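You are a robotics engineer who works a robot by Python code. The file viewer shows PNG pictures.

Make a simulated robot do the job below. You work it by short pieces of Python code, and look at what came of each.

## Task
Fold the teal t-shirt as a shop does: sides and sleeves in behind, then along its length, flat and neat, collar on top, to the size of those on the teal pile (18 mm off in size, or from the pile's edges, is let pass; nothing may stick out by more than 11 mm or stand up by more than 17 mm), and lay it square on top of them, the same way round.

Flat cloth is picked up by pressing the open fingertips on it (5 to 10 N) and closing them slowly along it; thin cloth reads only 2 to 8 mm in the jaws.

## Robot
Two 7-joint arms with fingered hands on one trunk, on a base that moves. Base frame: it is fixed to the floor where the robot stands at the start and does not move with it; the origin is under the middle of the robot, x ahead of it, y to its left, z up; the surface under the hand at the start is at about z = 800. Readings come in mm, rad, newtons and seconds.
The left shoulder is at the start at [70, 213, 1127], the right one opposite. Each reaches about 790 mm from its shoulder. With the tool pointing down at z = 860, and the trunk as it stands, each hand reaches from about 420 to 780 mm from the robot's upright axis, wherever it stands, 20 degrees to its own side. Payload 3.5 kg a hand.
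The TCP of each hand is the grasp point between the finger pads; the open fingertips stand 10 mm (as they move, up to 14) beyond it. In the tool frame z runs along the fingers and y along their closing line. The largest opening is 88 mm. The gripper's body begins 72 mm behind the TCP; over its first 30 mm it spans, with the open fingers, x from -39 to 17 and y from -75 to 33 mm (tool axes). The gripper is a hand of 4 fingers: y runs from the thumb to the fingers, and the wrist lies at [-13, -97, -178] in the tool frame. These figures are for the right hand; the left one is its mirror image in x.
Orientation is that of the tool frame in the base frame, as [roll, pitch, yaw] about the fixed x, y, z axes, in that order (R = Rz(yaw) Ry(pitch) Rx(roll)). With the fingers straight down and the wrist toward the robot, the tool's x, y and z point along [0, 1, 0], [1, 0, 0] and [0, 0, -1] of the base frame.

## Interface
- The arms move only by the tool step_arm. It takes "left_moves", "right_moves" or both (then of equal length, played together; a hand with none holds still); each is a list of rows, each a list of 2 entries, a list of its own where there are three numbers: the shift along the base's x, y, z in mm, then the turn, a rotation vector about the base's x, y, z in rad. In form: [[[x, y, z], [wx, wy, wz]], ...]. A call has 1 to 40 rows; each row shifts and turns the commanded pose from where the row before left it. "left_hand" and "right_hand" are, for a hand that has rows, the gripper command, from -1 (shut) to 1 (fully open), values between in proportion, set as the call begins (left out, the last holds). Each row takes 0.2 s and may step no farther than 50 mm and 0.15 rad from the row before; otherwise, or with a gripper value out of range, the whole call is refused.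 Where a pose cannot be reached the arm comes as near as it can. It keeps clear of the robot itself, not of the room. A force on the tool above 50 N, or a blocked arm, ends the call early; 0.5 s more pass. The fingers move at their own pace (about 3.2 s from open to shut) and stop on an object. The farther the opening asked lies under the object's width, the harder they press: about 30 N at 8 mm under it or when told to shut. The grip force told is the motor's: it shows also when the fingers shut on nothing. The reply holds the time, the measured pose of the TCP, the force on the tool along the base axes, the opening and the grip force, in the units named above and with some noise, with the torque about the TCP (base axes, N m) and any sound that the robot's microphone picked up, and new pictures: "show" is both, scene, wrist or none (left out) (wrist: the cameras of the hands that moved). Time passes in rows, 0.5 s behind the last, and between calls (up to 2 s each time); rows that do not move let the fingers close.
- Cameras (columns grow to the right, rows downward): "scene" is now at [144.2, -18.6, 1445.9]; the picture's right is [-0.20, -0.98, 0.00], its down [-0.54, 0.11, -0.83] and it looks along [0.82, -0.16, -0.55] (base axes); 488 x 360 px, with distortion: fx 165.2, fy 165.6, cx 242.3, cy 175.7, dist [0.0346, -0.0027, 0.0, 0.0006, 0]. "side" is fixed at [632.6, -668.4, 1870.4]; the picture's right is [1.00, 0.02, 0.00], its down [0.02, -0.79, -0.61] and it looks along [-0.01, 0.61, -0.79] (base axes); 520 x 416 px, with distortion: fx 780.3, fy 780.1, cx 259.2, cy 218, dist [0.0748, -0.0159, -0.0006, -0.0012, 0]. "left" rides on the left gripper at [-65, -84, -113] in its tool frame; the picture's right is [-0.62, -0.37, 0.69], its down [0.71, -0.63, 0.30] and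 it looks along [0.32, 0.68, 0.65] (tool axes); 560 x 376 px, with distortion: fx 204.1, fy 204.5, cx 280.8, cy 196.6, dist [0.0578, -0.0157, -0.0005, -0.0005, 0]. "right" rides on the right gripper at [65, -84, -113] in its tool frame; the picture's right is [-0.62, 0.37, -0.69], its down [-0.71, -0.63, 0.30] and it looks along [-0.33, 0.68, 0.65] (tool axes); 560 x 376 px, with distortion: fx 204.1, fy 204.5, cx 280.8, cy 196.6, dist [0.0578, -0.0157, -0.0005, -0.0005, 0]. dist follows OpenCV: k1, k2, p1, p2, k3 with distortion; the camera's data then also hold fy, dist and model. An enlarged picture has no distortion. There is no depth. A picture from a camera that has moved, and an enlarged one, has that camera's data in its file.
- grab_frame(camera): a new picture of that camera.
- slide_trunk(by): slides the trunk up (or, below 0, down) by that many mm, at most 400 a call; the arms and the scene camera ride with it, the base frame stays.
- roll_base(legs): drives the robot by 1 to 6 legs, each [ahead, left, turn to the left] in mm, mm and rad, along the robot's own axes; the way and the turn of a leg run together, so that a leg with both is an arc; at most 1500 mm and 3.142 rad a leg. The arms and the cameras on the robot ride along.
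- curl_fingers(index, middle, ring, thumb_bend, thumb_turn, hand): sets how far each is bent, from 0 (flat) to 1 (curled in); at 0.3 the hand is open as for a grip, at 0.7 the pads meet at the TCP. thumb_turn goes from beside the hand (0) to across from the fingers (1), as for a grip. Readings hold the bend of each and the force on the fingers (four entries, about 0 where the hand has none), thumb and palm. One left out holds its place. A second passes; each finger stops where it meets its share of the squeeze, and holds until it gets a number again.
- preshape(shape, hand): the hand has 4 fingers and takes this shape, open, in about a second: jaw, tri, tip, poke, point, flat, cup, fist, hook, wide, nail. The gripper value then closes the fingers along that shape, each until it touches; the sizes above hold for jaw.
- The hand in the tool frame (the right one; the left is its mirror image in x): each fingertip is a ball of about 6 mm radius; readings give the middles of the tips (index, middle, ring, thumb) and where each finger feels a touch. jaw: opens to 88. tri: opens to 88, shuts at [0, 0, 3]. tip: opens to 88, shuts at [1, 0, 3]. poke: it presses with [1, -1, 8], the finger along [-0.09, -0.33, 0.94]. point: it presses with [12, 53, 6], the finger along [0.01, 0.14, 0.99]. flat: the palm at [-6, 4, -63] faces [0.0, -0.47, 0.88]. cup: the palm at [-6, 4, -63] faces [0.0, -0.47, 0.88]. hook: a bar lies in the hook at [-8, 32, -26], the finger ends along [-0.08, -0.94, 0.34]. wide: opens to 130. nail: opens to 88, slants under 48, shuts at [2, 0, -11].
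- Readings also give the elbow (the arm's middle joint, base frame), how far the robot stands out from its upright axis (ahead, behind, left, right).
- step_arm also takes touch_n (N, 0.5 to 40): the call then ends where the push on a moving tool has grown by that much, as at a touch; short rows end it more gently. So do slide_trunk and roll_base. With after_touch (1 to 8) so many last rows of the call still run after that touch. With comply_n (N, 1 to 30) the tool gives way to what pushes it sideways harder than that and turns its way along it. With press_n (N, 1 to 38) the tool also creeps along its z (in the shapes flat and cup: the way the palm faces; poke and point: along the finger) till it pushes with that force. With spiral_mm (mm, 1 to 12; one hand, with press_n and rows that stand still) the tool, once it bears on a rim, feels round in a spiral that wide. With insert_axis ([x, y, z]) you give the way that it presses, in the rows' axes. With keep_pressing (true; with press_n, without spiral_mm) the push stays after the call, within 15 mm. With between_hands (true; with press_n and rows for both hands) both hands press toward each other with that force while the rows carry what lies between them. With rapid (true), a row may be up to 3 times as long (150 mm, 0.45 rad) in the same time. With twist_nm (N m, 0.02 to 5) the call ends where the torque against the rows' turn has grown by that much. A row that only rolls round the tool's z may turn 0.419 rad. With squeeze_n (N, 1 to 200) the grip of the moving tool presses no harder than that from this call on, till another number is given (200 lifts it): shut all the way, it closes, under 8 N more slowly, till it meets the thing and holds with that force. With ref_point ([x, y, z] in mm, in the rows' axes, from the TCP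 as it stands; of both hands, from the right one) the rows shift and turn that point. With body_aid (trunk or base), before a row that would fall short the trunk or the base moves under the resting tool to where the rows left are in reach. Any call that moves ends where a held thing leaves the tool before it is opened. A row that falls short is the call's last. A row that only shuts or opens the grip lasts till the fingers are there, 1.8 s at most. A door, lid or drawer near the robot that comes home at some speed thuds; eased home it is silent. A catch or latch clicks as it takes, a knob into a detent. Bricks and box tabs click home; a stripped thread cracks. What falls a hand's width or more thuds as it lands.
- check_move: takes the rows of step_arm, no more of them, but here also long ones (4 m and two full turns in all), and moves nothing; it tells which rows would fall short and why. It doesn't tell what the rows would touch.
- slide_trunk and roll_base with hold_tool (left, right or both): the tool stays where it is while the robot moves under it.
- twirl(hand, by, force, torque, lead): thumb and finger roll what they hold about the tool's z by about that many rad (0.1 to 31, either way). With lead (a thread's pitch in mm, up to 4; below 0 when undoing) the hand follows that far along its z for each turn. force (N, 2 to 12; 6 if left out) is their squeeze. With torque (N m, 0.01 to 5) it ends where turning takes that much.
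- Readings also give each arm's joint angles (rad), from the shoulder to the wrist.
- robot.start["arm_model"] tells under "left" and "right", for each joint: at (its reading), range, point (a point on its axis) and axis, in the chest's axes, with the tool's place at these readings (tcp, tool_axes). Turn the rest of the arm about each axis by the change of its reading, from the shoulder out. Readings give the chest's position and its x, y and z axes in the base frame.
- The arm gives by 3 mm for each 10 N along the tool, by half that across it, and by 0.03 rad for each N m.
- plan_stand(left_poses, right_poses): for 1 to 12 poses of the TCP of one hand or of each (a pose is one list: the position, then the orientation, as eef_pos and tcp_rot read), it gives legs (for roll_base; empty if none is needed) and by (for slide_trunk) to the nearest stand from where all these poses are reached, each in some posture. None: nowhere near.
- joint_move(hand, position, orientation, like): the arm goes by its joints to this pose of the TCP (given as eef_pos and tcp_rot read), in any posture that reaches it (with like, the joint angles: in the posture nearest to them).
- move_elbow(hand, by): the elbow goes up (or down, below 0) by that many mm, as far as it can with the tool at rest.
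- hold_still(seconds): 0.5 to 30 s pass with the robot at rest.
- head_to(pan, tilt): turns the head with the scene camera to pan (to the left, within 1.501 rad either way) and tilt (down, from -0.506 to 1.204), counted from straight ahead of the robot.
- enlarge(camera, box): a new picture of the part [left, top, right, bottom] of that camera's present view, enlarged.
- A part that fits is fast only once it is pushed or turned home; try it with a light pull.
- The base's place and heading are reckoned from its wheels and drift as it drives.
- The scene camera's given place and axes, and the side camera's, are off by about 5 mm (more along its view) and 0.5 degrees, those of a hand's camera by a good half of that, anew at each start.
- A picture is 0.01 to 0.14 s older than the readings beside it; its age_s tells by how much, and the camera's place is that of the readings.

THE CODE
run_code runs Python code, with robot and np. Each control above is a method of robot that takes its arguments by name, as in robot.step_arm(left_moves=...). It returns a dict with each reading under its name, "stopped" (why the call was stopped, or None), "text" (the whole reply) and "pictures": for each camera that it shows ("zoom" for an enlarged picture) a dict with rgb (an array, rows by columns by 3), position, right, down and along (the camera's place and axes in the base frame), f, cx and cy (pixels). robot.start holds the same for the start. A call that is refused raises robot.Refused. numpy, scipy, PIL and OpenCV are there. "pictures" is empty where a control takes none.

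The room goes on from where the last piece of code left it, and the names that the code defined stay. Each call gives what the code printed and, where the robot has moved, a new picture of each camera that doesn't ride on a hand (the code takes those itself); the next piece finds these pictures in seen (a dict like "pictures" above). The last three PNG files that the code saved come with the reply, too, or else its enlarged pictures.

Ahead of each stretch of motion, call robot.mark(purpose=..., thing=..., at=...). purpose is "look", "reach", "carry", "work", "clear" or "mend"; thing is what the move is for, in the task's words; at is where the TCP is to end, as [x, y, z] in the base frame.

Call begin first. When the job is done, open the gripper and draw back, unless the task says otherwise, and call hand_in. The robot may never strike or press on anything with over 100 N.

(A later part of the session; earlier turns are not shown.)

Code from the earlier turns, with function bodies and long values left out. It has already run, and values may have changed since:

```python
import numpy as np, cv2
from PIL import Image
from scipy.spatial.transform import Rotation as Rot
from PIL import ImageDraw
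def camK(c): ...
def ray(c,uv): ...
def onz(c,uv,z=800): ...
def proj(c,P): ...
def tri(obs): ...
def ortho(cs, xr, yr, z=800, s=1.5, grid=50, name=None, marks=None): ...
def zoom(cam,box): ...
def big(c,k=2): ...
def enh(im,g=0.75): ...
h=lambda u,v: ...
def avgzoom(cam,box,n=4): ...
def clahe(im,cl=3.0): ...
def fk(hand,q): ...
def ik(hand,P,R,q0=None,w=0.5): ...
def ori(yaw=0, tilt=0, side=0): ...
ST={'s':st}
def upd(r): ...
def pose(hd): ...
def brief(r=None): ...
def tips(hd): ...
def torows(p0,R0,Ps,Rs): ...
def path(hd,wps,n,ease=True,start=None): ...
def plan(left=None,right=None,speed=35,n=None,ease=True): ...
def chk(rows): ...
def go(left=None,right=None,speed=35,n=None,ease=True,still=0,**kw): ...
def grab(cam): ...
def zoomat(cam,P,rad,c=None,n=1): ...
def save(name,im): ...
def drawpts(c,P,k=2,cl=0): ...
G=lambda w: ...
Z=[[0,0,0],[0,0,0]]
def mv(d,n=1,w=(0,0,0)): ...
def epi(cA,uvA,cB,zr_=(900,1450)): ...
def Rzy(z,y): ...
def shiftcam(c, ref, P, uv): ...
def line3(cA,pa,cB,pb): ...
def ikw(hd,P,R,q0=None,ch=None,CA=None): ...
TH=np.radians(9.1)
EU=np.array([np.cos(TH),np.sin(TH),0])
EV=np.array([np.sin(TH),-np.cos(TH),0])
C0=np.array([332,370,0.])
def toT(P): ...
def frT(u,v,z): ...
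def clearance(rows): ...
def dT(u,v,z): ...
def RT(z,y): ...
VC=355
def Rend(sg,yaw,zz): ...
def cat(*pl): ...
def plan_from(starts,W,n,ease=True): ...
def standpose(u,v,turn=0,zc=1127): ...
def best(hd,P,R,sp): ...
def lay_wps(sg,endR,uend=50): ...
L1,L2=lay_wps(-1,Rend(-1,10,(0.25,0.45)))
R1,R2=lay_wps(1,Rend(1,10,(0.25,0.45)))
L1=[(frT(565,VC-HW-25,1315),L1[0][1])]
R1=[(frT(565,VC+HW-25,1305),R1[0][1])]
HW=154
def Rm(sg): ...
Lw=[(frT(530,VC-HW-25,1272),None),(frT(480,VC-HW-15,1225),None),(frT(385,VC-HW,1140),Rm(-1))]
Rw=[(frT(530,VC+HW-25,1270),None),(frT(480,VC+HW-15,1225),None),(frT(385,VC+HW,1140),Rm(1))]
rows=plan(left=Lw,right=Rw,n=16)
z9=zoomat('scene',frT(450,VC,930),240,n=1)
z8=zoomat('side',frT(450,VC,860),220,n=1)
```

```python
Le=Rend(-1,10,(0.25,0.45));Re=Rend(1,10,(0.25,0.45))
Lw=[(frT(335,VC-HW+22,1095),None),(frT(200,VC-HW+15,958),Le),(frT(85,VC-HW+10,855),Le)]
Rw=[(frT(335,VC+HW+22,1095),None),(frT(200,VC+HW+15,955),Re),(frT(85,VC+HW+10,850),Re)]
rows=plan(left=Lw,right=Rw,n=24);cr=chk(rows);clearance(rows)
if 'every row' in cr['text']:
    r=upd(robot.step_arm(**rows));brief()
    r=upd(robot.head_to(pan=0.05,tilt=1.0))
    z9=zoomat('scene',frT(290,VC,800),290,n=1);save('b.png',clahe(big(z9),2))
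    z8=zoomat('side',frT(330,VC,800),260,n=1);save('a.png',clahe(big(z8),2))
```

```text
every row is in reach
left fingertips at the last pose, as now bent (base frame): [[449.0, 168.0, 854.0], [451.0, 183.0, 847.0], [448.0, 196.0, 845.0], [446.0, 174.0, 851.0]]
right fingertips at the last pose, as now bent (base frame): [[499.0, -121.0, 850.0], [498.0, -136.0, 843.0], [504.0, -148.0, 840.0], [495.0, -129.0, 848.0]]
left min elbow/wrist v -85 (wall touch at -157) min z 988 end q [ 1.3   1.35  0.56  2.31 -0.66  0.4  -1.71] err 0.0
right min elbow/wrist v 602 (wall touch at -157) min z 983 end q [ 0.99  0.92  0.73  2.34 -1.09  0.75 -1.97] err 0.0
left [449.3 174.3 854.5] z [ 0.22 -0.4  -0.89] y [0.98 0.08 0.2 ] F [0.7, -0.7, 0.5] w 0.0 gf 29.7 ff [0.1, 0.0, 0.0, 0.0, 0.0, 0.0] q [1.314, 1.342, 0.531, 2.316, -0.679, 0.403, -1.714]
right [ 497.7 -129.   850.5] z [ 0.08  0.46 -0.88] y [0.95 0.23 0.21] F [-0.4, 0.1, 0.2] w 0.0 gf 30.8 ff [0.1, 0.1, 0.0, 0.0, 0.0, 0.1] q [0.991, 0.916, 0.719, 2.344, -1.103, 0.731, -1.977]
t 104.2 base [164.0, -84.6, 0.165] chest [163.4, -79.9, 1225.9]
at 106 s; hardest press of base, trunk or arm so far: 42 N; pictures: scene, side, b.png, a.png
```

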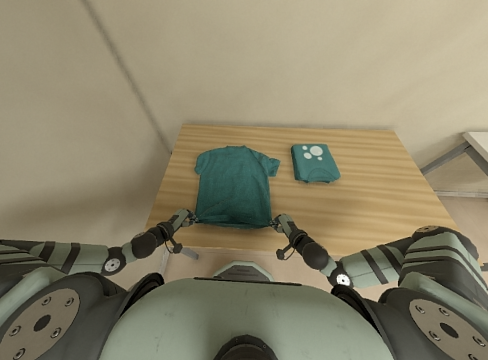

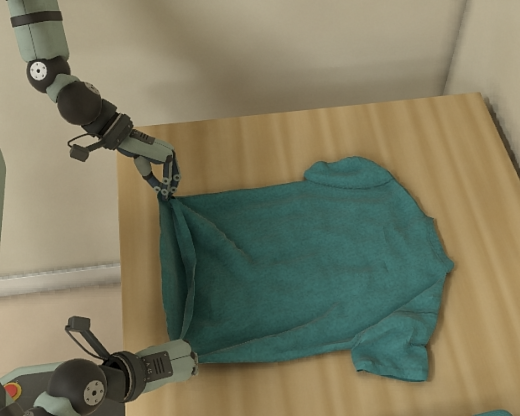

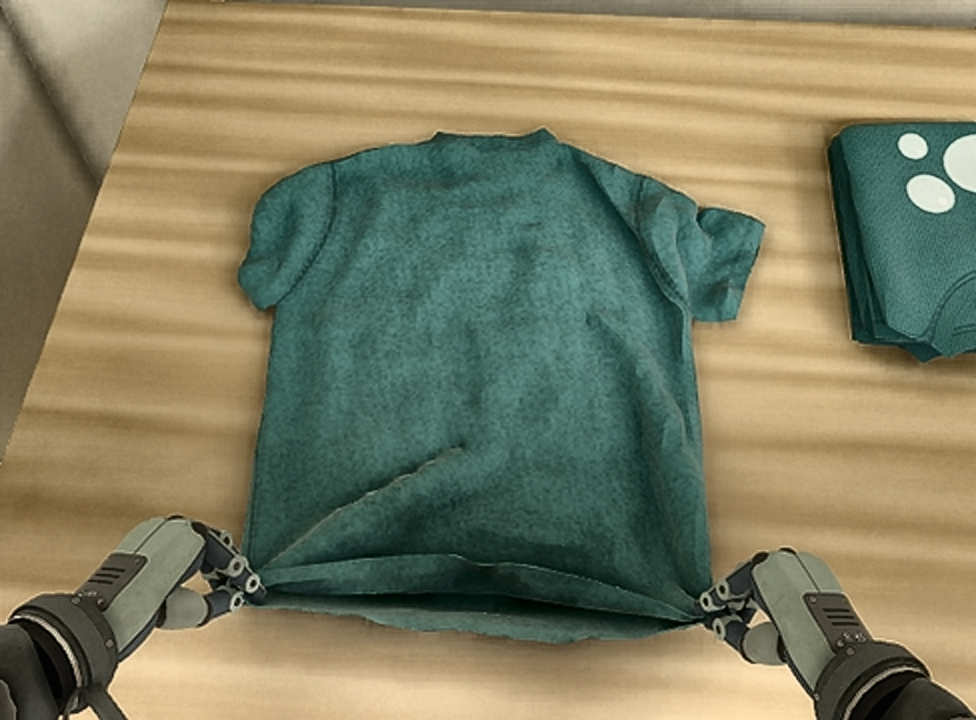

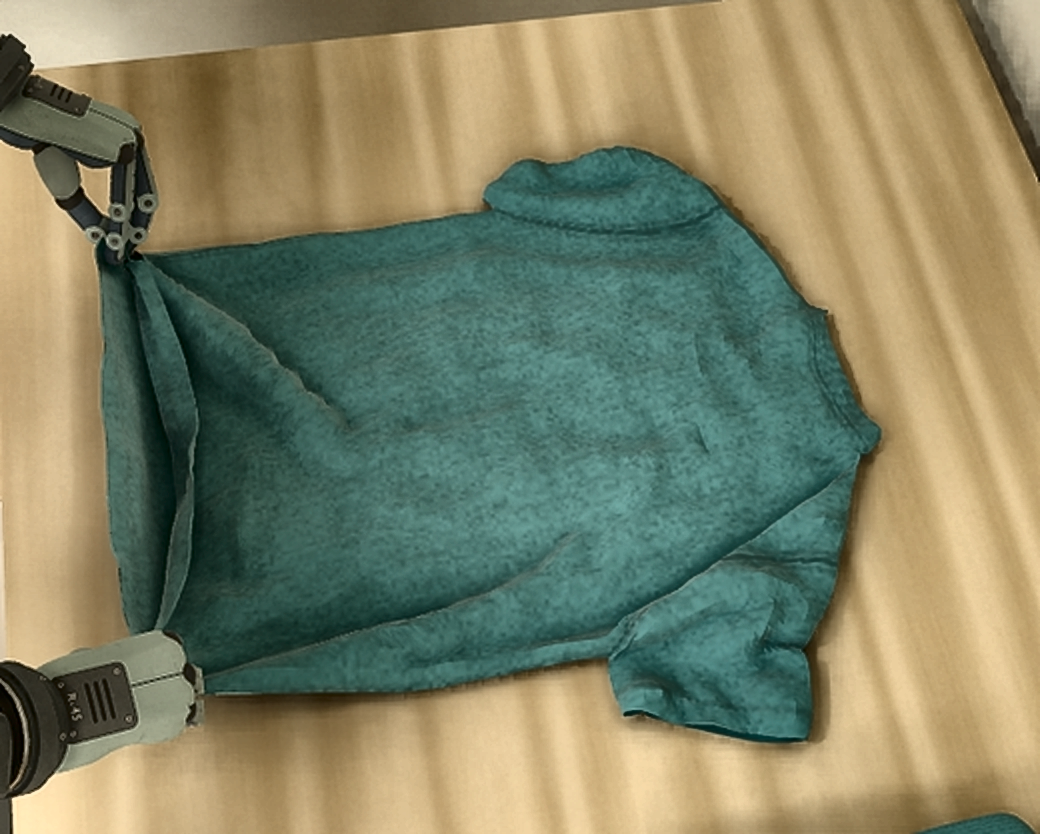

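```python
Le=Rend(-1,10,(0.3,0.35));Re=Rend(1,10,(0.3,0.35))
Lw=[(frT(66,VC-HW+6,836),Le),(frT(58,VC-HW+4,826),Le)]
Rw=[(frT(66,VC+HW+13,828),Re),(frT(58,VC+HW+15,818),Re)]
rows=plan(left=Lw,right=Rw,n=6);cr=chk(rows);clearance(rows)
if 'every row' in cr['text']:
    r=upd(robot.step_arm(**rows,touch_n=3));brief();print(tips('left'),tips('right'))
    z9=zoomat('scene',frT(90,VC+10,800),130,n=1);save('b.png',clahe(big(z9),2))
    save('a.png',np.vstack([big(zoomat('left',pose('left')[0],70),1.4),big(zoomat('right',pose('right')[0],70),1.4)]))
```

```text
every row is in reach
left fingertips at the last pose, as now bent (base frame): [[421.0, 172.0, 825.0], [426.0, 186.0, 818.0], [421.0, 199.0, 818.0], [420.0, 179.0, 822.0]]
right fingertips at the last pose, as now bent (base frame): [[475.0, -130.0, 817.0], [473.0, -146.0, 811.0], [479.0, -159.0, 809.0], [469.0, -138.0, 817.0]]
left min elbow/wrist v -80 (wall touch at -157) min z 958 end q [ 1.04  1.22  0.54  2.26 -1.03  0.4  -1.94] err 0.0
right min elbow/wrist v 607 (wall touch at -157) min z 950 end q [ 0.75  0.81  0.77  2.25 -1.39  0.68 -2.28] err 0.0
left [421.7 176.7 825.6] z [ 0.26 -0.32 -0.91] y [0.96 0.07 0.25] F [0.6, -1.0, 0.7] w 0.0 gf 29.6 ff [0.0, 0.0, 0.1, 0.1, 0.1, 0.0] q [1.047, 1.213, 0.527, 2.255, -1.042, 0.394, -1.946]
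right [ 472.2 -137.3  817.5] z [ 0.15  0.39 -0.91] y [0.94 0.22 0.25] F [-0.1, 0.3, 0.3] w 0.0 gf 30.1 ff [0.0, 0.0, 0.1, 0.0, 0.0, 0.0] q [0.646, 0.859, 0.902, 2.262, -1.314, 0.67, -2.304]
t 107.8 base [164.0, -84.6, 0.165] chest [163.1, -80.1, 1226.9]
[[421.1 171.4 825.1]
 [426.  185.2 818.3]
 [421.1 198.8 817.3]
 [419.5 178.8 822.7]] [[ 474.6 -129.5  817.3]
 [ 472.9 -144.5  810.4]
 [ 477.7 -158.   808.9]
 [ 469.4 -136.5  815.7]]
at 108 s; hardest press of base, trunk or arm so far: 42 N; pictures: scene, side, b.png, a.png
```

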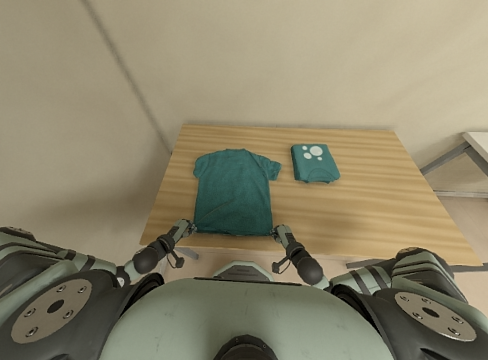

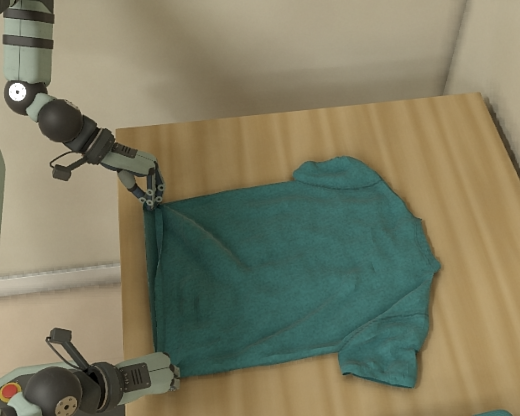

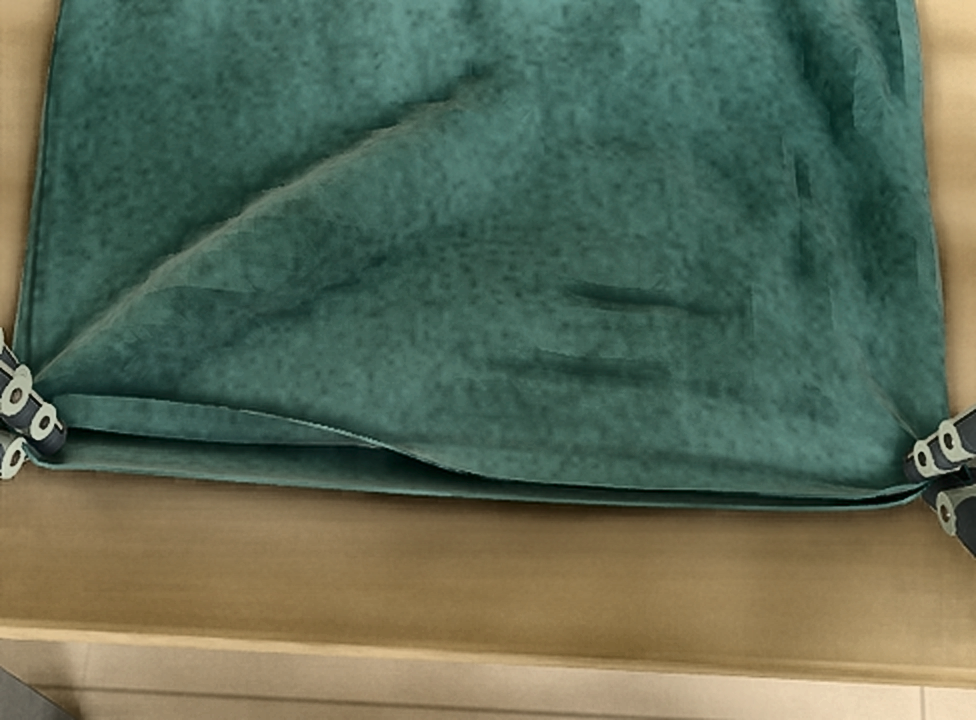

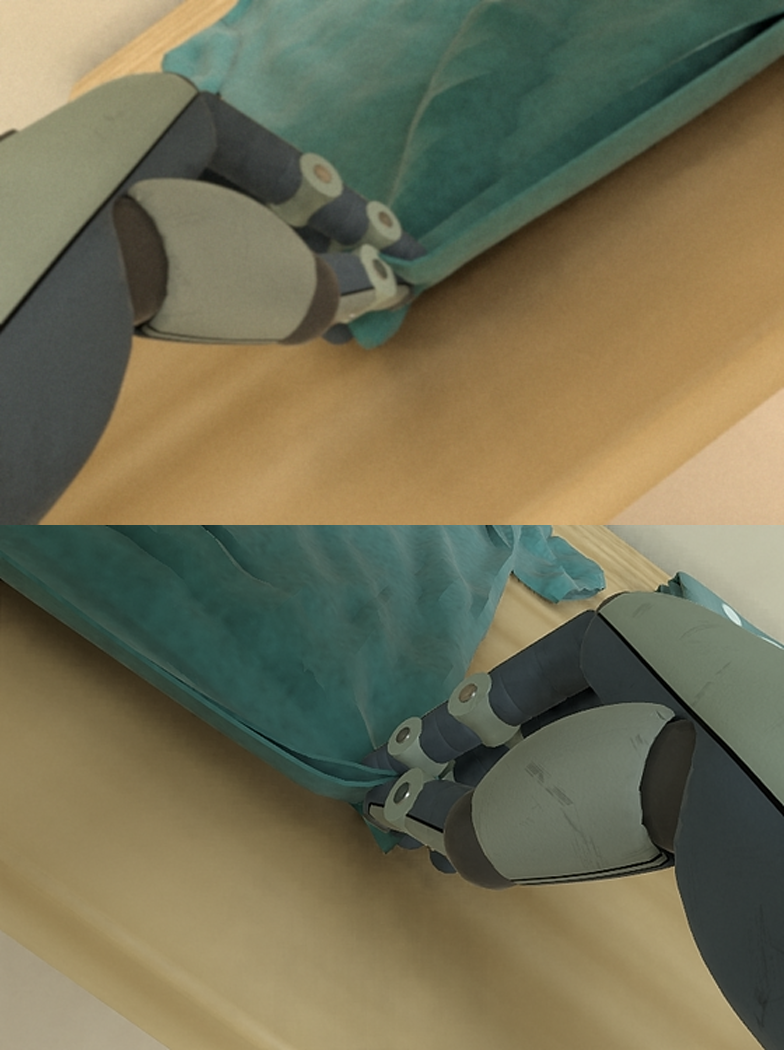

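```python
robot.mark(purpose='clear',thing='teal t-shirt',at=list(map(float,frT(80,VC-HW-60,930))))
pL,RL=pose('left');pR,RR=pose('right')
r=upd(robot.step_arm(left_moves=mv(dT(-10,0,0),4),right_moves=mv(dT(-10,0,0),4),left_hand=G(22),right_hand=G(22)))
Lw=[(pL+dT(-24,-8,14),None),(pL+dT(-22,-25,55),None),(pL+dT(30,-50,120),Rend(-1,25,(0.2,0.25)))]
Rw=[(pR+dT(-20,8,16),None),(pR+dT(-15,25,55),None),(pR+dT(30,50,120),Rend(1,25,(0.2,0.25)))]
rows=plan(left=Lw,right=Rw,n=9);cr=chk(rows);clearance(rows)
if 'every row' in cr['text']:
    r=upd(robot.step_arm(**rows));brief()
def orthoT(cs,ur=(-10,560),vr=(80,720),z=800,s=1.6,grid=50,name='o1.png',marks=None,cl=2,lines=None):
    if isinstance(cs,dict): cs=[cs]
    H=int((ur[1]-ur[0])*s);W=int((vr[1]-vr[0])*s)
    U=ur[1]-(np.arange(H)+.5)/s;V=vr[0]+(np.arange(W)+.5)/s
    UU,VV=np.meshgrid(U,V,indexing='ij')
    P=C0+UU.reshape(-1,1)*EU+VV.reshape(-1,1)*EV+[0,0,z]
    out=np.zeros((H,W,3),np.uint8)
    for c in cs:
        uv=proj(c,P).reshape(H,W,2).astype(np.float32)
        im=cv2.remap(np.ascontiguousarray(c['rgb']),uv[...,0],uv[...,1],cv2.INTER_CUBIC)
        hh,w=c['rgb'].shape[:2]
        ok=(uv[...,0]>=1)&(uv[...,0]<w-2)&(uv[...,1]>=1)&(uv[...,1]<hh-2)
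        out[ok]=im[ok]
    raw=out.copy()
    if name:
        I=Image.fromarray(clahe(out,cl) if cl else out);D=ImageDraw.Draw(I,'RGBA')
        for x in range(int(np.ceil(ur[0]/grid))*grid,int(ur[1])+1,grid):
            y=(ur[1]-x)*s;D.line([(0,y),(W,y)],fill=(255,255,255,70));D.text((2,y),str(x),fill=(255,0,0,255))
        for y in range(int(np.ceil(vr[0]/grid))*grid,int(vr[1])+1,grid):
            x=(y-vr[0])*s;D.line([(x,0),(x,H)],fill=(255,255,255,70));D.text((x+1,2),str(y),fill=(0,0,255,255))
        for m in (marks or []):
            x=(m[1]-vr[0])*s;y=(ur[1]-m[0])*s;D.ellipse([x-3,y-3,x+3,y+3],outline=(255,0,0,255))
        for l in (lines or []):
            D.line([((m[1]-vr[0])*s,(ur[1]-m[0])*s) for m in l],fill=(255,0,0,200))
        I.save(name)
    return raw
def tiles(cam,ur,vr,nu=2,nv=2,z=800,n=1):
    c=grab(cam);H,W=c['rgb'].shape[:2];out=[c]
    us=np.linspace(*ur,nu+1);vs=np.linspace(*vr,nv+1)
    for i in range(nu):
        for j in range(nv):
            uv=proj(c,[frT(a,b,z) for a in us[i:i+2] for b in vs[j:j+2]])
            lo=uv.min(0)-2;hi=uv.max(0)+2;m=(lo+hi)/2
            hh=min(max((hi-lo)[1]/2,(hi-lo)[0]/2*H/W,H/12),H/2);hw=hh*W/H
            x=np.clip(m[0],hw,W-hw);y=np.clip(m[1],hh,H-hh)
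            out.append(avgzoom(cam,[x-hw,y-hh,x+hw,y+hh],n))
    return out
TS=tiles('scene',(0,540),(110,700));TD=tiles('side',(0,540),(110,600))
orthoT(TS,name='o1.png');orthoT(TD,name='o2.png')
```

```text
right hand would fall short: row 5, 6, 7, 8, 9 (row 5: joint 4 at its end (1 is at the shoulder); short by 21.0 mm and 0.07 rad; the last pose is in reach with the trunk moved by 50.0 mm; with body_aid the robot looks for a place from which the rows are in reach)
left fingertips at the last pose, as now bent (base frame): [[458.0, 222.0, 947.0], [463.0, 236.0, 944.0], [465.0, 249.0, 943.0], [425.0, 235.0, 939.0]]
right fingertips at the last pose, as now bent (base frame): [[521.0, -169.0, 939.0], [529.0, -180.0, 936.0], [537.0, -192.0, 936.0], [494.0, -192.0, 932.0]]
left min elbow/wrist v -89 (wall touch at -157) min z 965 end q [ 1.24  1.82  1.36  2.43  0.28  0.12 -1.59] err 0.0
right min elbow/wrist v 610 (wall touch at -157) min z 959 end q [ 1.9   0.26 -0.46  2.48 -1.44  0.53 -1.49] err 22.1
at 109 s; hardest press of base, trunk or arm so far: 42 N; pictures: scene, side, o1.png, o2.png
```

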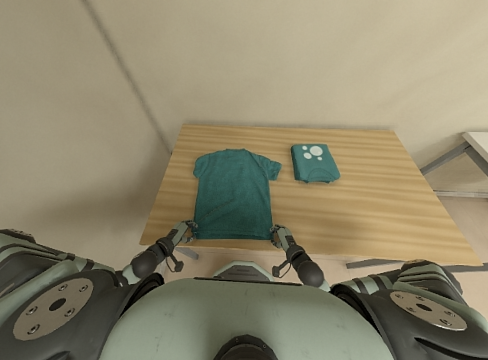

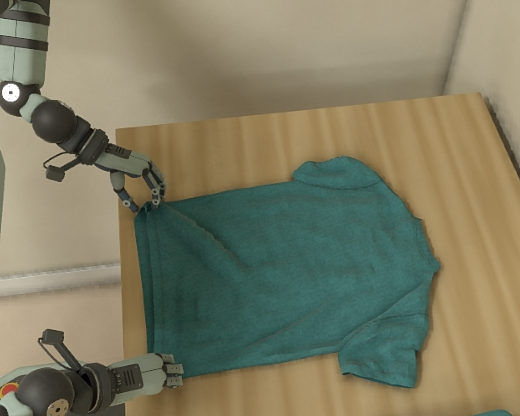

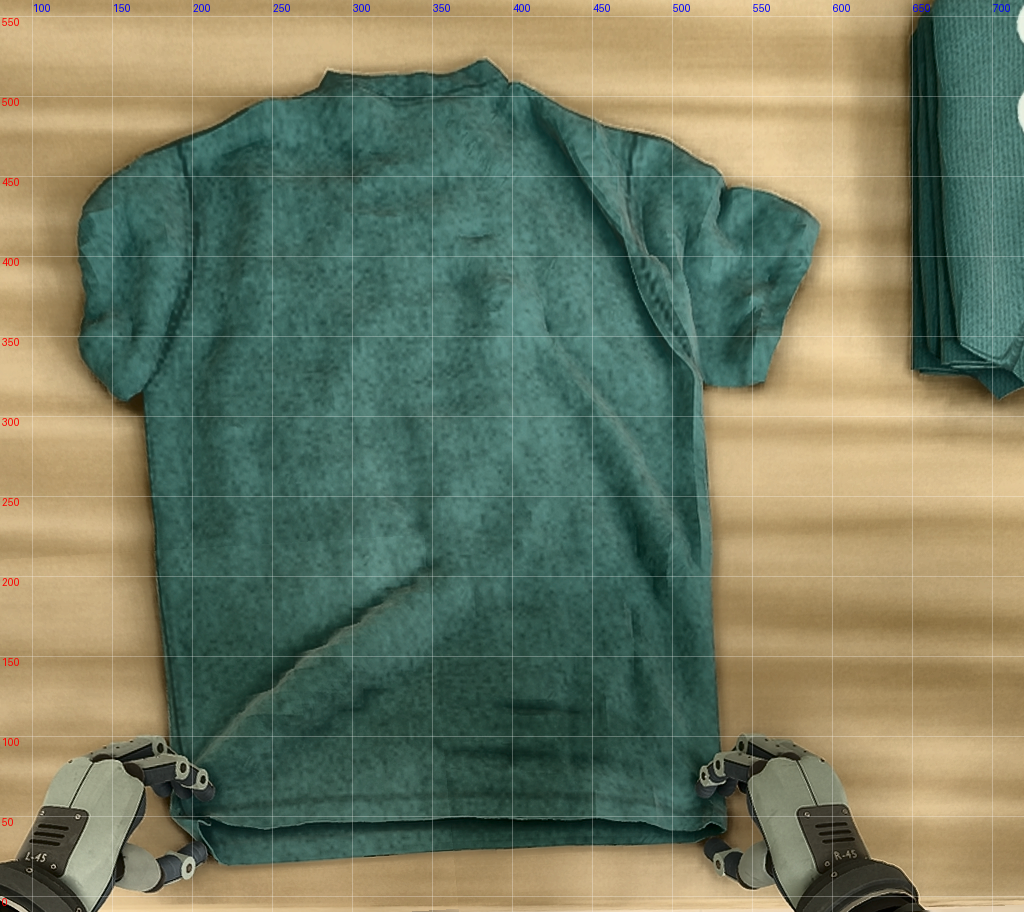

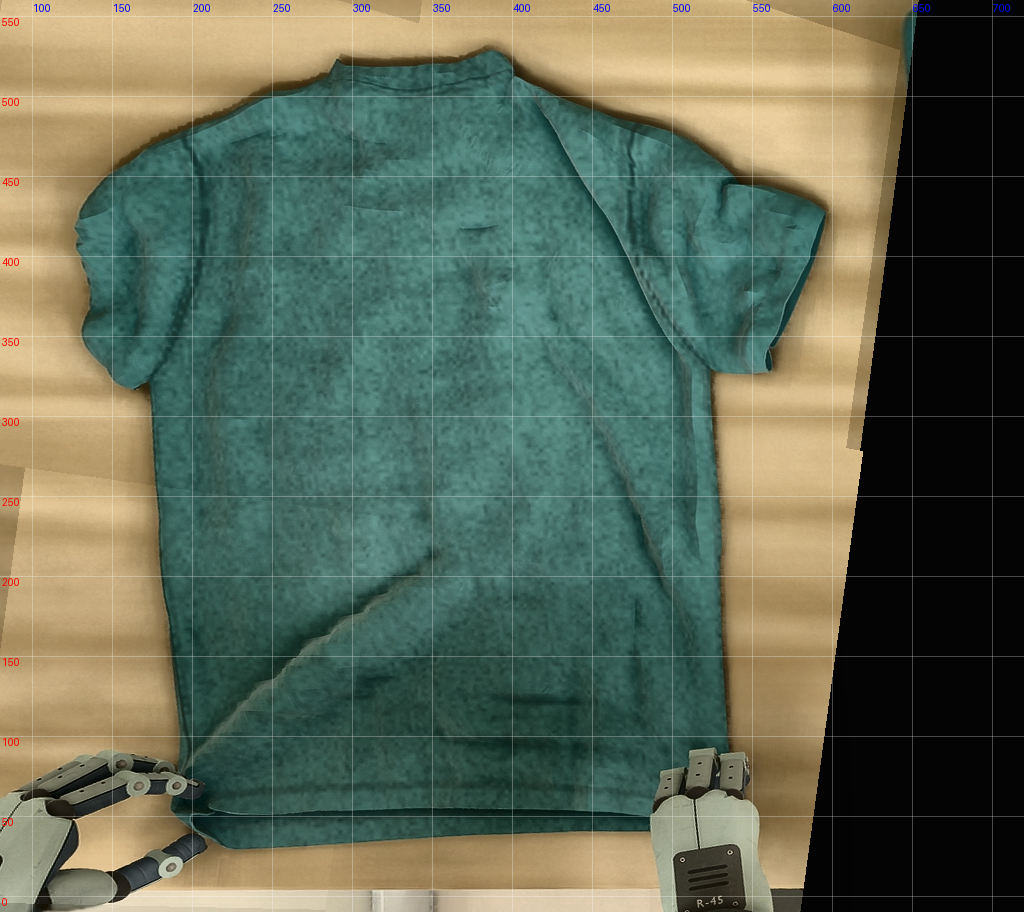

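```python
def oT(yaw=0,tilt=0,side=0,fwd=0):
    # yaw from the table's depth axis; fwd>0 leans the fingers away from the robot (about the table's long axis)
    return Rot.from_rotvec(EV*np.radians(fwd)).as_matrix()@ori(yaw+np.degrees(TH),tilt,side)
print(oT(0,0,0,20)[:,2])
poses={'L shoulder':('left',(470,185,815),oT(-15)),
'Lf far0':('left',(415,95,815),oT(-75,fwd=15)),'Lf far1':('left',(420,400,825),oT(-85,fwd=20)),
'Lf near0':('right',(60,192,810),oT(90)),'Lf near1':('right',(60,335,820),oT(90)),
'Rf far0':('right',(415,580,810),oT(75,fwd=15)),'Rf far1':('right',(415,290,825),oT(80,fwd=20)),
'Rf near0':('left',(60,528,815),oT(-90)),'Rf near1':('left',(60,385,825),oT(-90))}
for bu,zc in ((-195,1127),(-195,1180),(-215,1127)):
    sp=standpose(bu,422,0,zc);print(bu,zc)
    for k,(hd,p,R) in poses.items():
        b_=best(hd,frT(*p),R,sp);print('  ',k,float(b_[0]),float(b_[1]),b_[2],b_[3])
```

```text
[ 0.33771541  0.05409324 -0.93969262]
-195 1127
   L shoulder 0.0 -0.85 [1.77, 0.45, 0.63, 1.11, 0.29, -0.14, -0.87] [[144.0, 97.0, 1160.0], [379.0, 148.0, 993.0]]
   Lf far0 0.0 -0.91 [1.72, 0.68, 0.42, 0.94, -0.33, -0.78, -1.77] [[110.0, 33.0, 1137.0], [357.0, -2.0, 983.0]]
   Lf far1 0.0 -0.56 [1.8, 0.16, 0.56, 1.21, -0.11, -0.31, -1.66] [[163.0, 178.0, 1171.0], [363.0, 302.0, 994.0]]
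   Lf near0 0.0 -0.13 [1.57, -0.27, 1.24, 1.71, 0.63, 0.27, -1.27] [[149.0, 529.0, 1120.0], [72.0, 289.0, 988.0]]
   Lf near1 0.0 -0.29 [1.86, 0.06, 0.93, 2.22, 0.29, 0.35, -1.26] [[160.0, 629.0, 1196.0], [73.0, 432.0, 998.0]]
   Rf far0 0.0 -0.86 [1.8, 0.46, 0.51, 1.26, -0.14, -0.4, -1.7] [[141.0, 753.0, 1165.0], [356.0, 677.0, 978.0]]
   Rf far1 0.0 -0.17 [1.7, -0.23, 0.59, 0.9, -0.0, -0.26, -1.36] [[156.0, 551.0, 1142.0], [350.0, 387.0, 991.0]]
   Rf near0 0.0 -0.35 [1.86, -0.02, 0.94, 2.16, 0.28, 0.35, -1.22] [[160.0, 236.0, 1194.0], [73.0, 431.0, 993.0]]
   Rf near1 0.0 -0.04 [1.86, 0.59, 0.8, 2.47, 0.31, 0.3, -1.64] [[124.0, 63.0, 1183.0], [72.0, 288.0, 1003.0]]
-195 1180
   L shoulder 0.0 -0.81 [1.62, 0.41, 0.64, 0.99, 0.21, -0.13, -0.88] [[151.0, 108.0, 1173.0], [379.0, 148.0, 993.0]]
   Lf far0 0.0 -0.73 [1.51, 0.64, 0.52, 0.76, -0.38, -0.8, -1.77] [[115.0, 45.0, 1140.0], [357.0, -2.0, 983.0]]
   Lf far1 0.0 -0.52 [1.66, 0.12, 0.53, 1.08, -0.17, -0.3, -1.68] [[167.0, 189.0, 1182.0], [363.0, 302.0, 994.0]]
   Lf near0 0.0 -0.12 [1.44, -0.28, 1.14, 1.61, 0.54, 0.31, -1.39] [[144.0, 526.0, 1133.0], [72.0, 289.0, 988.0]]
   Lf near1 0.0 -0.39 [1.71, 0.03, 0.83, 2.12, 0.2, 0.41, -1.41] [[167.0, 621.0, 1202.0], [73.0, 432.0, 998.0]]
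   Rf far0 0.0 -0.82 [1.64, 0.42, 0.51, 1.13, -0.22, -0.39, -1.71] [[149.0, 741.0, 1176.0], [356.0, 677.0, 978.0]]
   Rf far1 0.0 -0.18 [1.48, -0.22, 0.79, 0.72, 0.15, -0.26, -1.65] [[153.0, 551.0, 1136.0], [350.0, 387.0, 991.0]]
   Rf near0 0.0 -0.35 [1.7, -0.05, 0.83, 2.06, 0.2, 0.4, -1.36] [[165.0, 244.0, 1200.0], [73.0, 431.0, 993.0]]
   Rf near1 0.0 -0.16 [1.69, 0.55, 0.73, 2.35, 0.2, 0.36, -1.82] [[133.0, 71.0, 1191.0], [72.0, 288.0, 1003.0]]
-215 1127
   L shoulder 0.0 -0.78 [1.72, 0.38, 0.62, 0.95, 0.27, -0.23, -0.86] [[133.0, 114.0, 1147.0], [379.0, 148.0, 993.0]]
   Lf far0 0.0 -0.72 [1.62, 0.63, 0.5, 0.75, -0.35, -0.87, -1.72] [[100.0, 47.0, 1114.0], [357.0, -2.0, 983.0]]
   Lf far1 0.0 -0.52 [1.76, 0.12, 0.54, 1.06, -0.14, -0.4, -1.62] [[146.0, 189.0, 1158.0], [363.0, 302.0, 994.0]]
   Lf near0 0.0 -0.15 [1.59, -0.25, 1.23, 1.66, 0.6, 0.21, -1.3] [[130.0, 533.0, 1123.0], [72.0, 289.0, 988.0]]
   Lf near1 0.0 -0.34 [1.87, 0.08, 0.92, 2.17, 0.27, 0.29, -1.3] [[139.0, 635.0, 1198.0], [73.0, 432.0, 998.0]]
   Rf far0 0.0 -0.81 [1.75, 0.41, 0.51, 1.13, -0.18, -0.47, -1.66] [[128.0, 739.0, 1153.0], [356.0, 677.0, 978.0]]
   Rf far1 0.0 -0.17 [1.59, -0.23, 0.79, 0.69, 0.17, -0.36, -1.59] [[135.0, 548.0, 1112.0], [350.0, 387.0, 991.0]]
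   Rf near0 0.0 -0.4 [1.86, 0.01, 0.92, 2.11, 0.26, 0.28, -1.26] [[139.0, 230.0, 1196.0], [73.0, 431.0, 993.0]]
   Rf near1 0.0 -0.11 [1.59, 0.74, 1.19, 2.4, 0.64, 0.24, -1.68] [[88.0, 30.0, 1121.0], [72.0, 288.0, 1003.0]]
at 109 s; hardest press of base, trunk or arm so far: 42 N; pictures: none, as the robot has not moved
```

```python
pL,RL=pose('left');pR,RR=pose('right')
Lw=[(pL+dT(-12,-8,14),None),(pL+dT(-5,-20,50),None),(frT(200,165,950),oT(-15,5,-8)),(frT(410,178,965),oT(-15))]
Rw=[(pR+dT(-6,8,16),None),(pR+dT(6,25,50),None),(frT(110,575,925),oT(35,5,8)),(frT(160,600,975),oT(60))]
Lw2=Lw[:2];Rw2=Rw[:2]
rows=cat(plan(left=Lw2,right=Rw2,n=4,ease=False),plan_from({'left':(Lw[1][0],RL),'right':(Rw[1][0],RR)},{'left':Lw[2:],'right':Rw[2:]},12))
cr=chk(rows);clearance(rows)
if 'every row' in cr['text']:
    r=upd(robot.step_arm(**rows))
    robot.mark(purpose='reach',thing='teal t-shirt (left shoulder)',at=list(map(float,frT(468,185,815))))
    r=upd(robot.roll_base(legs=[[38,0,-0.005]]))
    r=upd(robot.slide_trunk(by=-60));brief();print(toT(np.array(r['chest position'])))
    TS=tiles('scene',(0,540),(110,700));TD=tiles('side',(0,540),(110,600))
    orthoT(TS,name='o1.png');orthoT(TD,name='o2.png')
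    zl=zoomat('left',frT(400,160,805),110,n=3);save('a.png',clahe(big(zl),2))
```

```text
right hand would fall short: row 7 (row 7: joint 4 at its end (1 is at the shoulder); short by 7.0 mm and 0.035 rad; another posture of the arm reaches the last pose; with body_aid the robot looks for a place from which the rows are in reach)
left fingertips at the last pose, as now bent (base frame): [[781.0, 253.0, 962.0], [784.0, 268.0, 962.0], [784.0, 281.0, 965.0], [746.0, 262.0, 962.0]]
right fingertips at the last pose, as now bent (base frame): [[587.0, -180.0, 972.0], [600.0, -185.0, 972.0], [613.0, -189.0, 975.0], [579.0, -215.0, 973.0]]
left min elbow/wrist v -92 (wall touch at -157) min z 968 end q [ 1.7   0.65  1.19  1.22  0.71  0.02 -1.21] err 0.0
right min elbow/wrist v 592 (wall touch at -157) min z 963 end q [ 2.22 -0.18 -0.66  2.2  -1.23  0.07 -1.23] err 0.0
at 109 s; hardest press of base, trunk or arm so far: 42 N; pictures: scene, side
```

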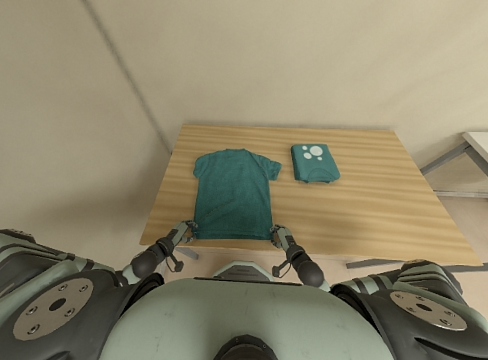

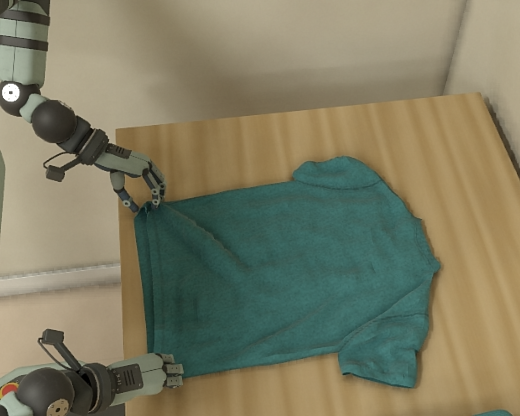

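```python
Rw=[(pR+dT(-6,8,16),None),(pR+dT(8,25,45),None),(frT(135,575,895),oT(35,0,5)),(frT(200,600,975),oT(60))]
Rw2=Rw[:2]
rows=cat(plan(left=Lw2,right=Rw2,n=4,ease=False),plan_from({'left':(Lw[1][0],RL),'right':(Rw[1][0],RR)},{'left':Lw[2:],'right':Rw[2:]},12))
cr=chk(rows);clearance(rows)
if 'every row' in cr['text']:
    r=upd(robot.step_arm(**rows))
    robot.mark(purpose='reach',thing='teal t-shirt (left shoulder)',at=list(map(float,frT(468,185,815))))
    r=upd(robot.roll_base(legs=[[38,0,-0.005]]))
    r=upd(robot.slide_trunk(by=-60));brief();print(toT(np.array(r['chest position'])))
    TS=tiles('scene',(0,540),(110,700));TD=tiles('side',(0,540),(110,600))
    orthoT(TS,name='o1.png');orthoT(TD,name='o2.png')
    zl=zoomat('left',frT(400,160,805),110,n=3);save('a.png',clahe(big(zl),2))
```

```text
every row is in reach
left fingertips at the last pose, as now bent (base frame): [[781.0, 253.0, 962.0], [784.0, 268.0, 962.0], [784.0, 281.0, 965.0], [746.0, 262.0, 962.0]]
right fingertips at the last pose, as now bent (base frame): [[626.0, -174.0, 972.0], [639.0, -179.0, 972.0], [653.0, -183.0, 975.0], [618.0, -209.0, 973.0]]
left min elbow/wrist v -92 (wall touch at -157) min z 968 end q [ 1.7   0.65  1.19  1.22  0.71  0.02 -1.21] err 0.0
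right min elbow/wrist v 611 (wall touch at -157) min z 963 end q [ 1.76  1.13  1.25  2.07  0.76 -0.07 -1.66] err 0.0
left [802.2 262.3 905.8] z [ 0. -0. -1.] y [ 0.99 -0.1   0.  ] F [0.1, 0.3, 0.1] w 23.7 gf 0.1 ff [0.0, 0.1, 0.1, 0.0, 0.1, 0.1] q [1.724, 0.668, 1.178, 1.264, 0.71, 0.028, -1.187]
right [ 660.4 -187.8  915.3] z [ 0.  0. -1.] y [0.36 0.93 0.  ] F [-0.3, 0.0, 0.1] w 24.2 gf 0.0 ff [0.1, 0.0, 0.0, 0.0, 0.1, 0.0] q [1.775, 1.143, 1.257, 2.091, 0.771, -0.066, -1.649]
t 115.8 base [198.9, -75.9, 0.164] chest [201.6, -74.5, 1164.0]
[-199.06002129  418.28162513 1164.        ]
at 116 s; hardest press of base, trunk or arm so far: 42 N; pictures: scene, side, o1.png, o2.png, a.png
```

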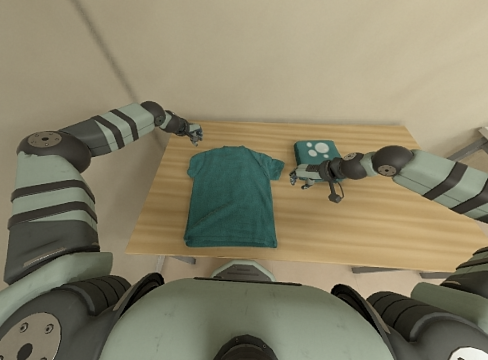

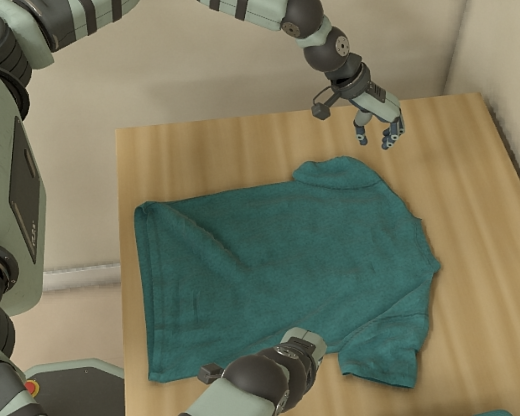

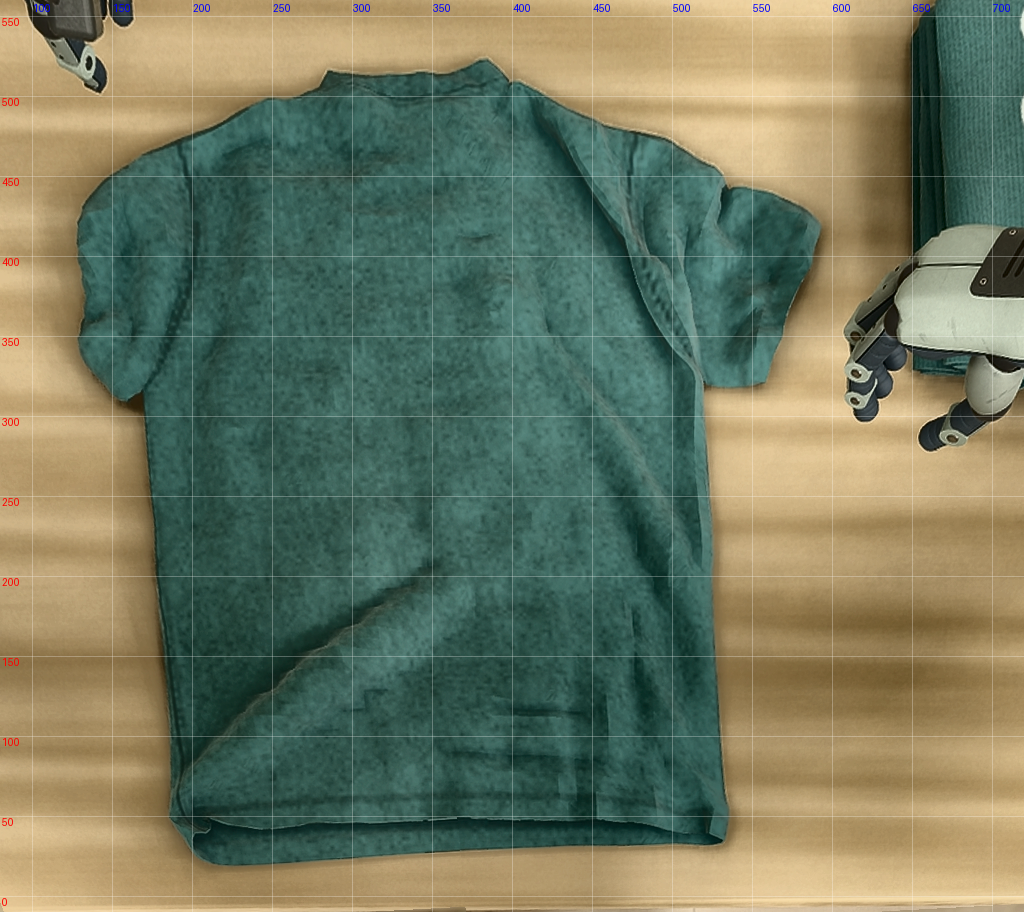

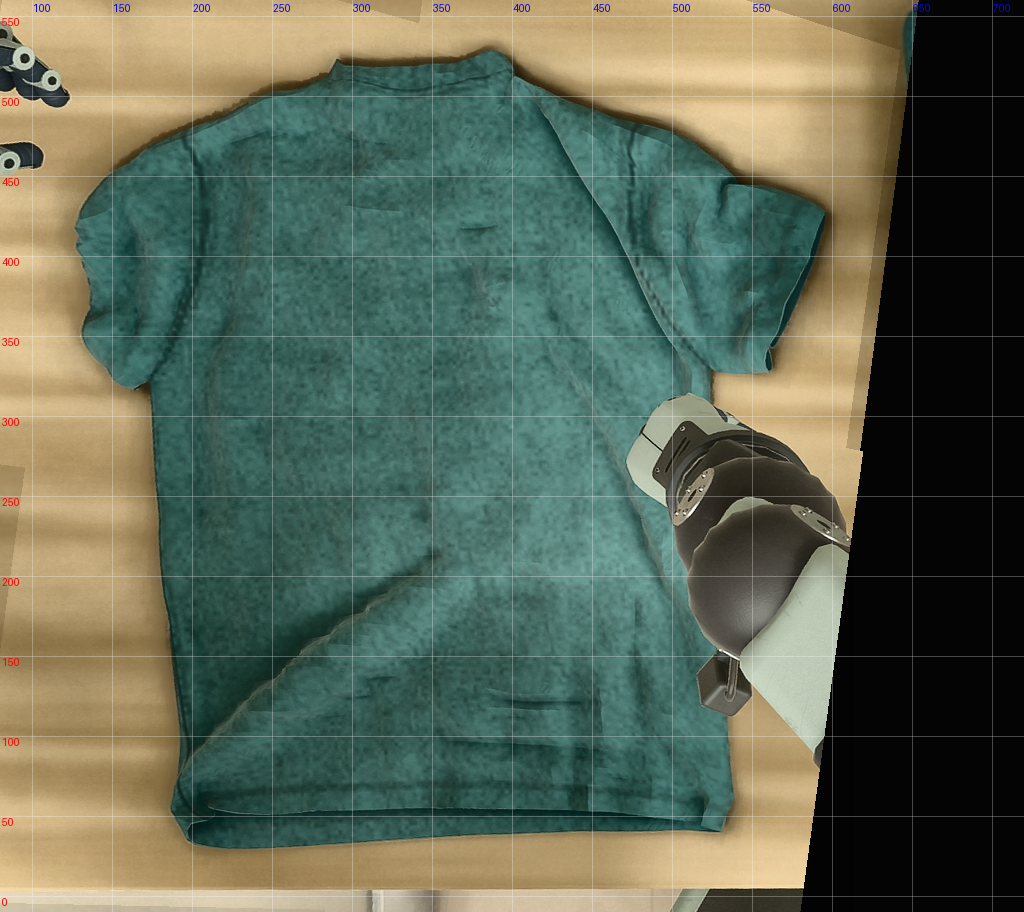

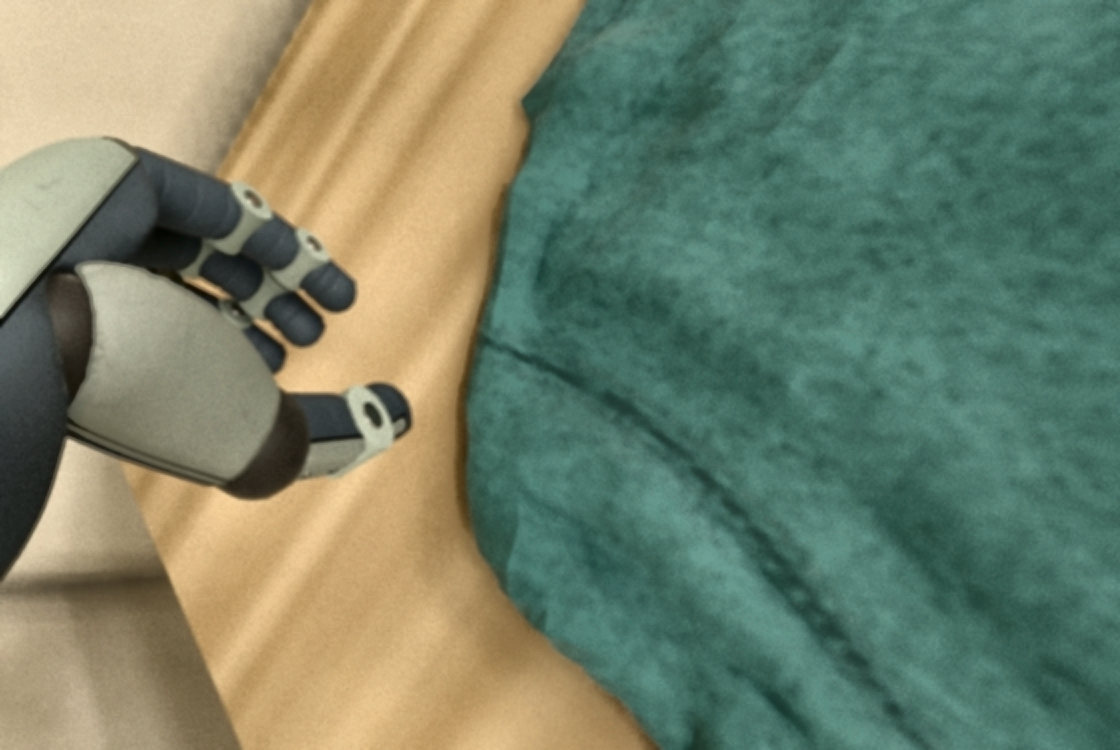

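```python
cL=grab('left');orthoT([cL,zl],ur=(300,520),vr=(90,310),z=808,s=3,grid=20,name='o1.png')
print(ST['s']['left_fingertips'])
Rg=oT(20)
rows=plan(left=[(frT(458,176,860),Rg),(frT(458,176,835),Rg)],speed=20);cr=chk(rows)
r=upd(robot.step_arm(**rows,left_hand=G(26)));brief()
cL=grab('left');zl2=zoomat('left',frT(455,175,805),50,n=2)
orthoT([cL,zl2],ur=(300,520),vr=(90,310),z=808,s=3,grid=20,name='o2.png',marks=[t for t in toT(tips('left'))])
print(toT(tips('left')).round(1))
```

```text
[[-5.1, 17.0, 3.6], [10.0, 17.6, 2.5], [22.9, 16.9, 0.0], [0.5, -18.4, 2.8]]
every row is in reach
left fingertips at the last pose, as now bent (base frame): [[829.0, 273.0, 831.0], [823.0, 287.0, 831.0], [816.0, 298.0, 834.0], [796.0, 261.0, 831.0]]
left [812.5 269.2 834.2] z [-0. -0. -1.] y [ 0.87  0.49 -0.  ] F [0.3, 0.1, 0.2] w 26.8 gf 0.0 ff [0.1, 0.0, 0.1, 0.1, 0.0, 0.0] q [1.567, 0.457, 1.176, 1.082, 0.86, 0.363, -0.6]
right [ 660.9 -187.9  914.6] z [ 0.  0. -1.] y [0.36 0.93 0.  ] F [-0.4, 0.0, 0.1] w 24.2 gf 0.2 ff [0.0, 0.1, 0.0, 0.0, 0.0, 0.0] q [1.775, 1.143, 1.257, 2.091, 0.77, -0.066, -1.649]
t 118.5 base [198.9, -75.9, 0.164] chest [202.3, -74.7, 1164.0]
[[478.  173.  830.2]
 [471.9 158.6 831.3]
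 [468.7 146.9 834.2]
 [439.9 182.8 831.2]]
at 119 s; hardest press of base, trunk or arm so far: 42 N; pictures: scene, side, o1.png, o2.png
```

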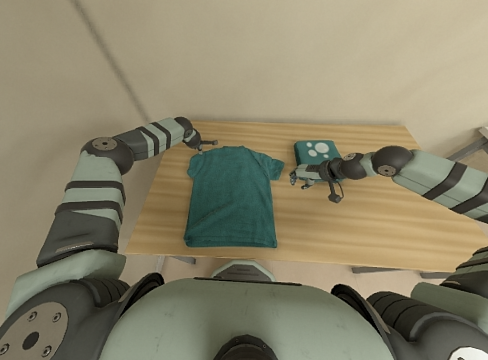

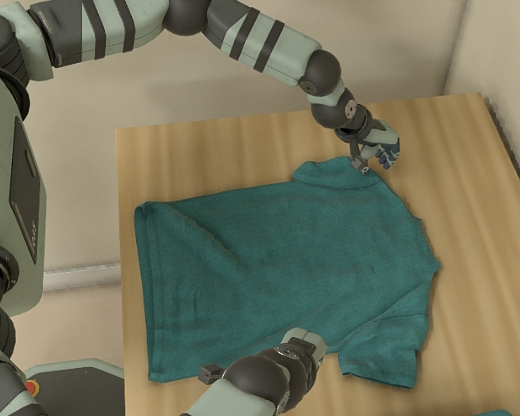

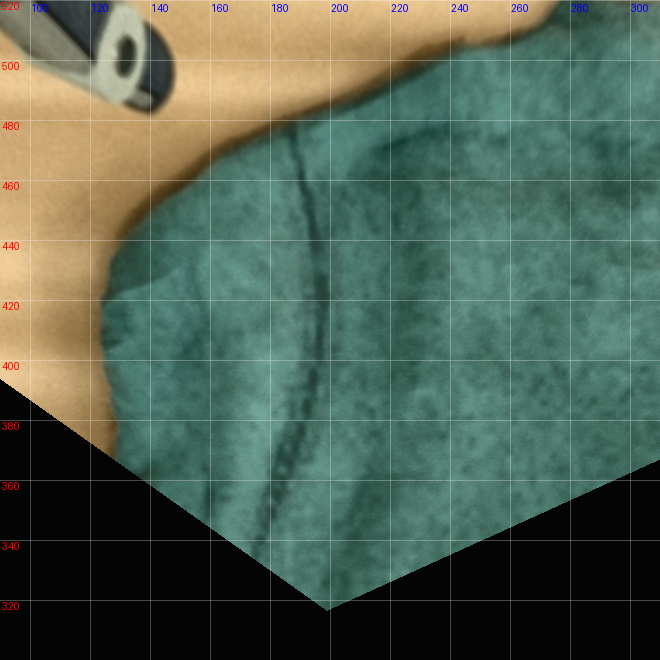

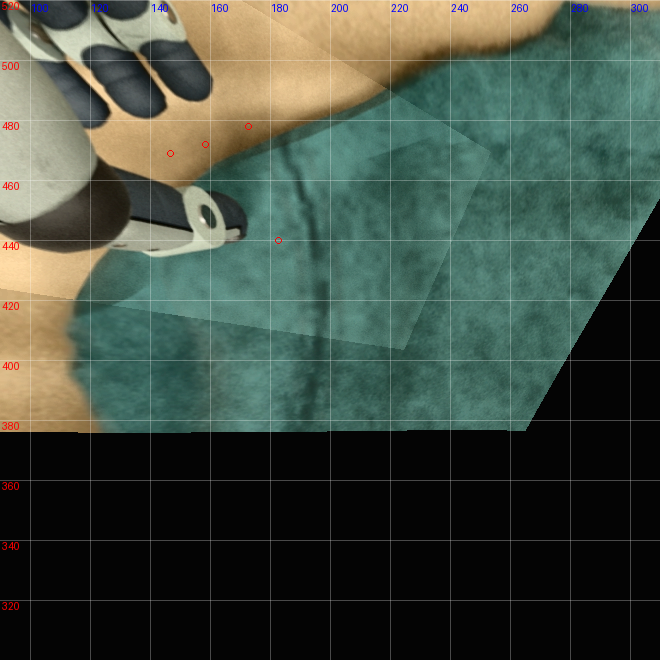

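```python
r=upd(robot.step_arm(left_moves=mv(dT(1,0,-8),1)+mv([0,0,-28],7),touch_n=4));brief();print(tips('left'))
zl2=zoomat('left',pose('left')[0],45,n=2);save('a.png',clahe(big(zl2),2))
zd2=zoomat('side',pose('left')[0],45,n=2);save('b.png',drawpts(zd2,tips('left'),cl=2))
```

```text
STOPPED: stopped in row 6 (left hand): the force on the tool changed by as much as was asked; the commanded pose now lies on the row's line, as far along as the tool got
left [813.7 269.7 813.4] z [-0. -0. -1.] y [ 0.87  0.49 -0.01] F [0.2, -0.1, 1.4] w 27.0 gf 0.1 ff [0.1, 0.1, 0.0, 0.0, 0.1, 0.0] q [1.497, 0.44, 1.203, 1.021, 0.815, 0.379, -0.649]
right [ 660.8 -187.8  914.4] z [ 0.  0. -1.] y [0.36 0.93 0.  ] F [-0.1, 0.0, 0.1] w 24.2 gf 0.0 ff [0.0, 0.1, 0.0, 0.1, 0.0, 0.0] q [1.766, 1.141, 1.253, 2.087, 0.763, -0.061, -1.656]
t 120.4 base [198.9, -75.9, 0.164] chest [202.0, -74.5, 1167.1]
[[832.5 275.3 809.4]
 [824.2 288.5 810.5]
 [819.2 299.6 813.3]
 [796.5 259.6 810.4]]
at 120 s; hardest press of base, trunk or arm so far: 42 N; pictures: scene, side, a.png, b.png
```

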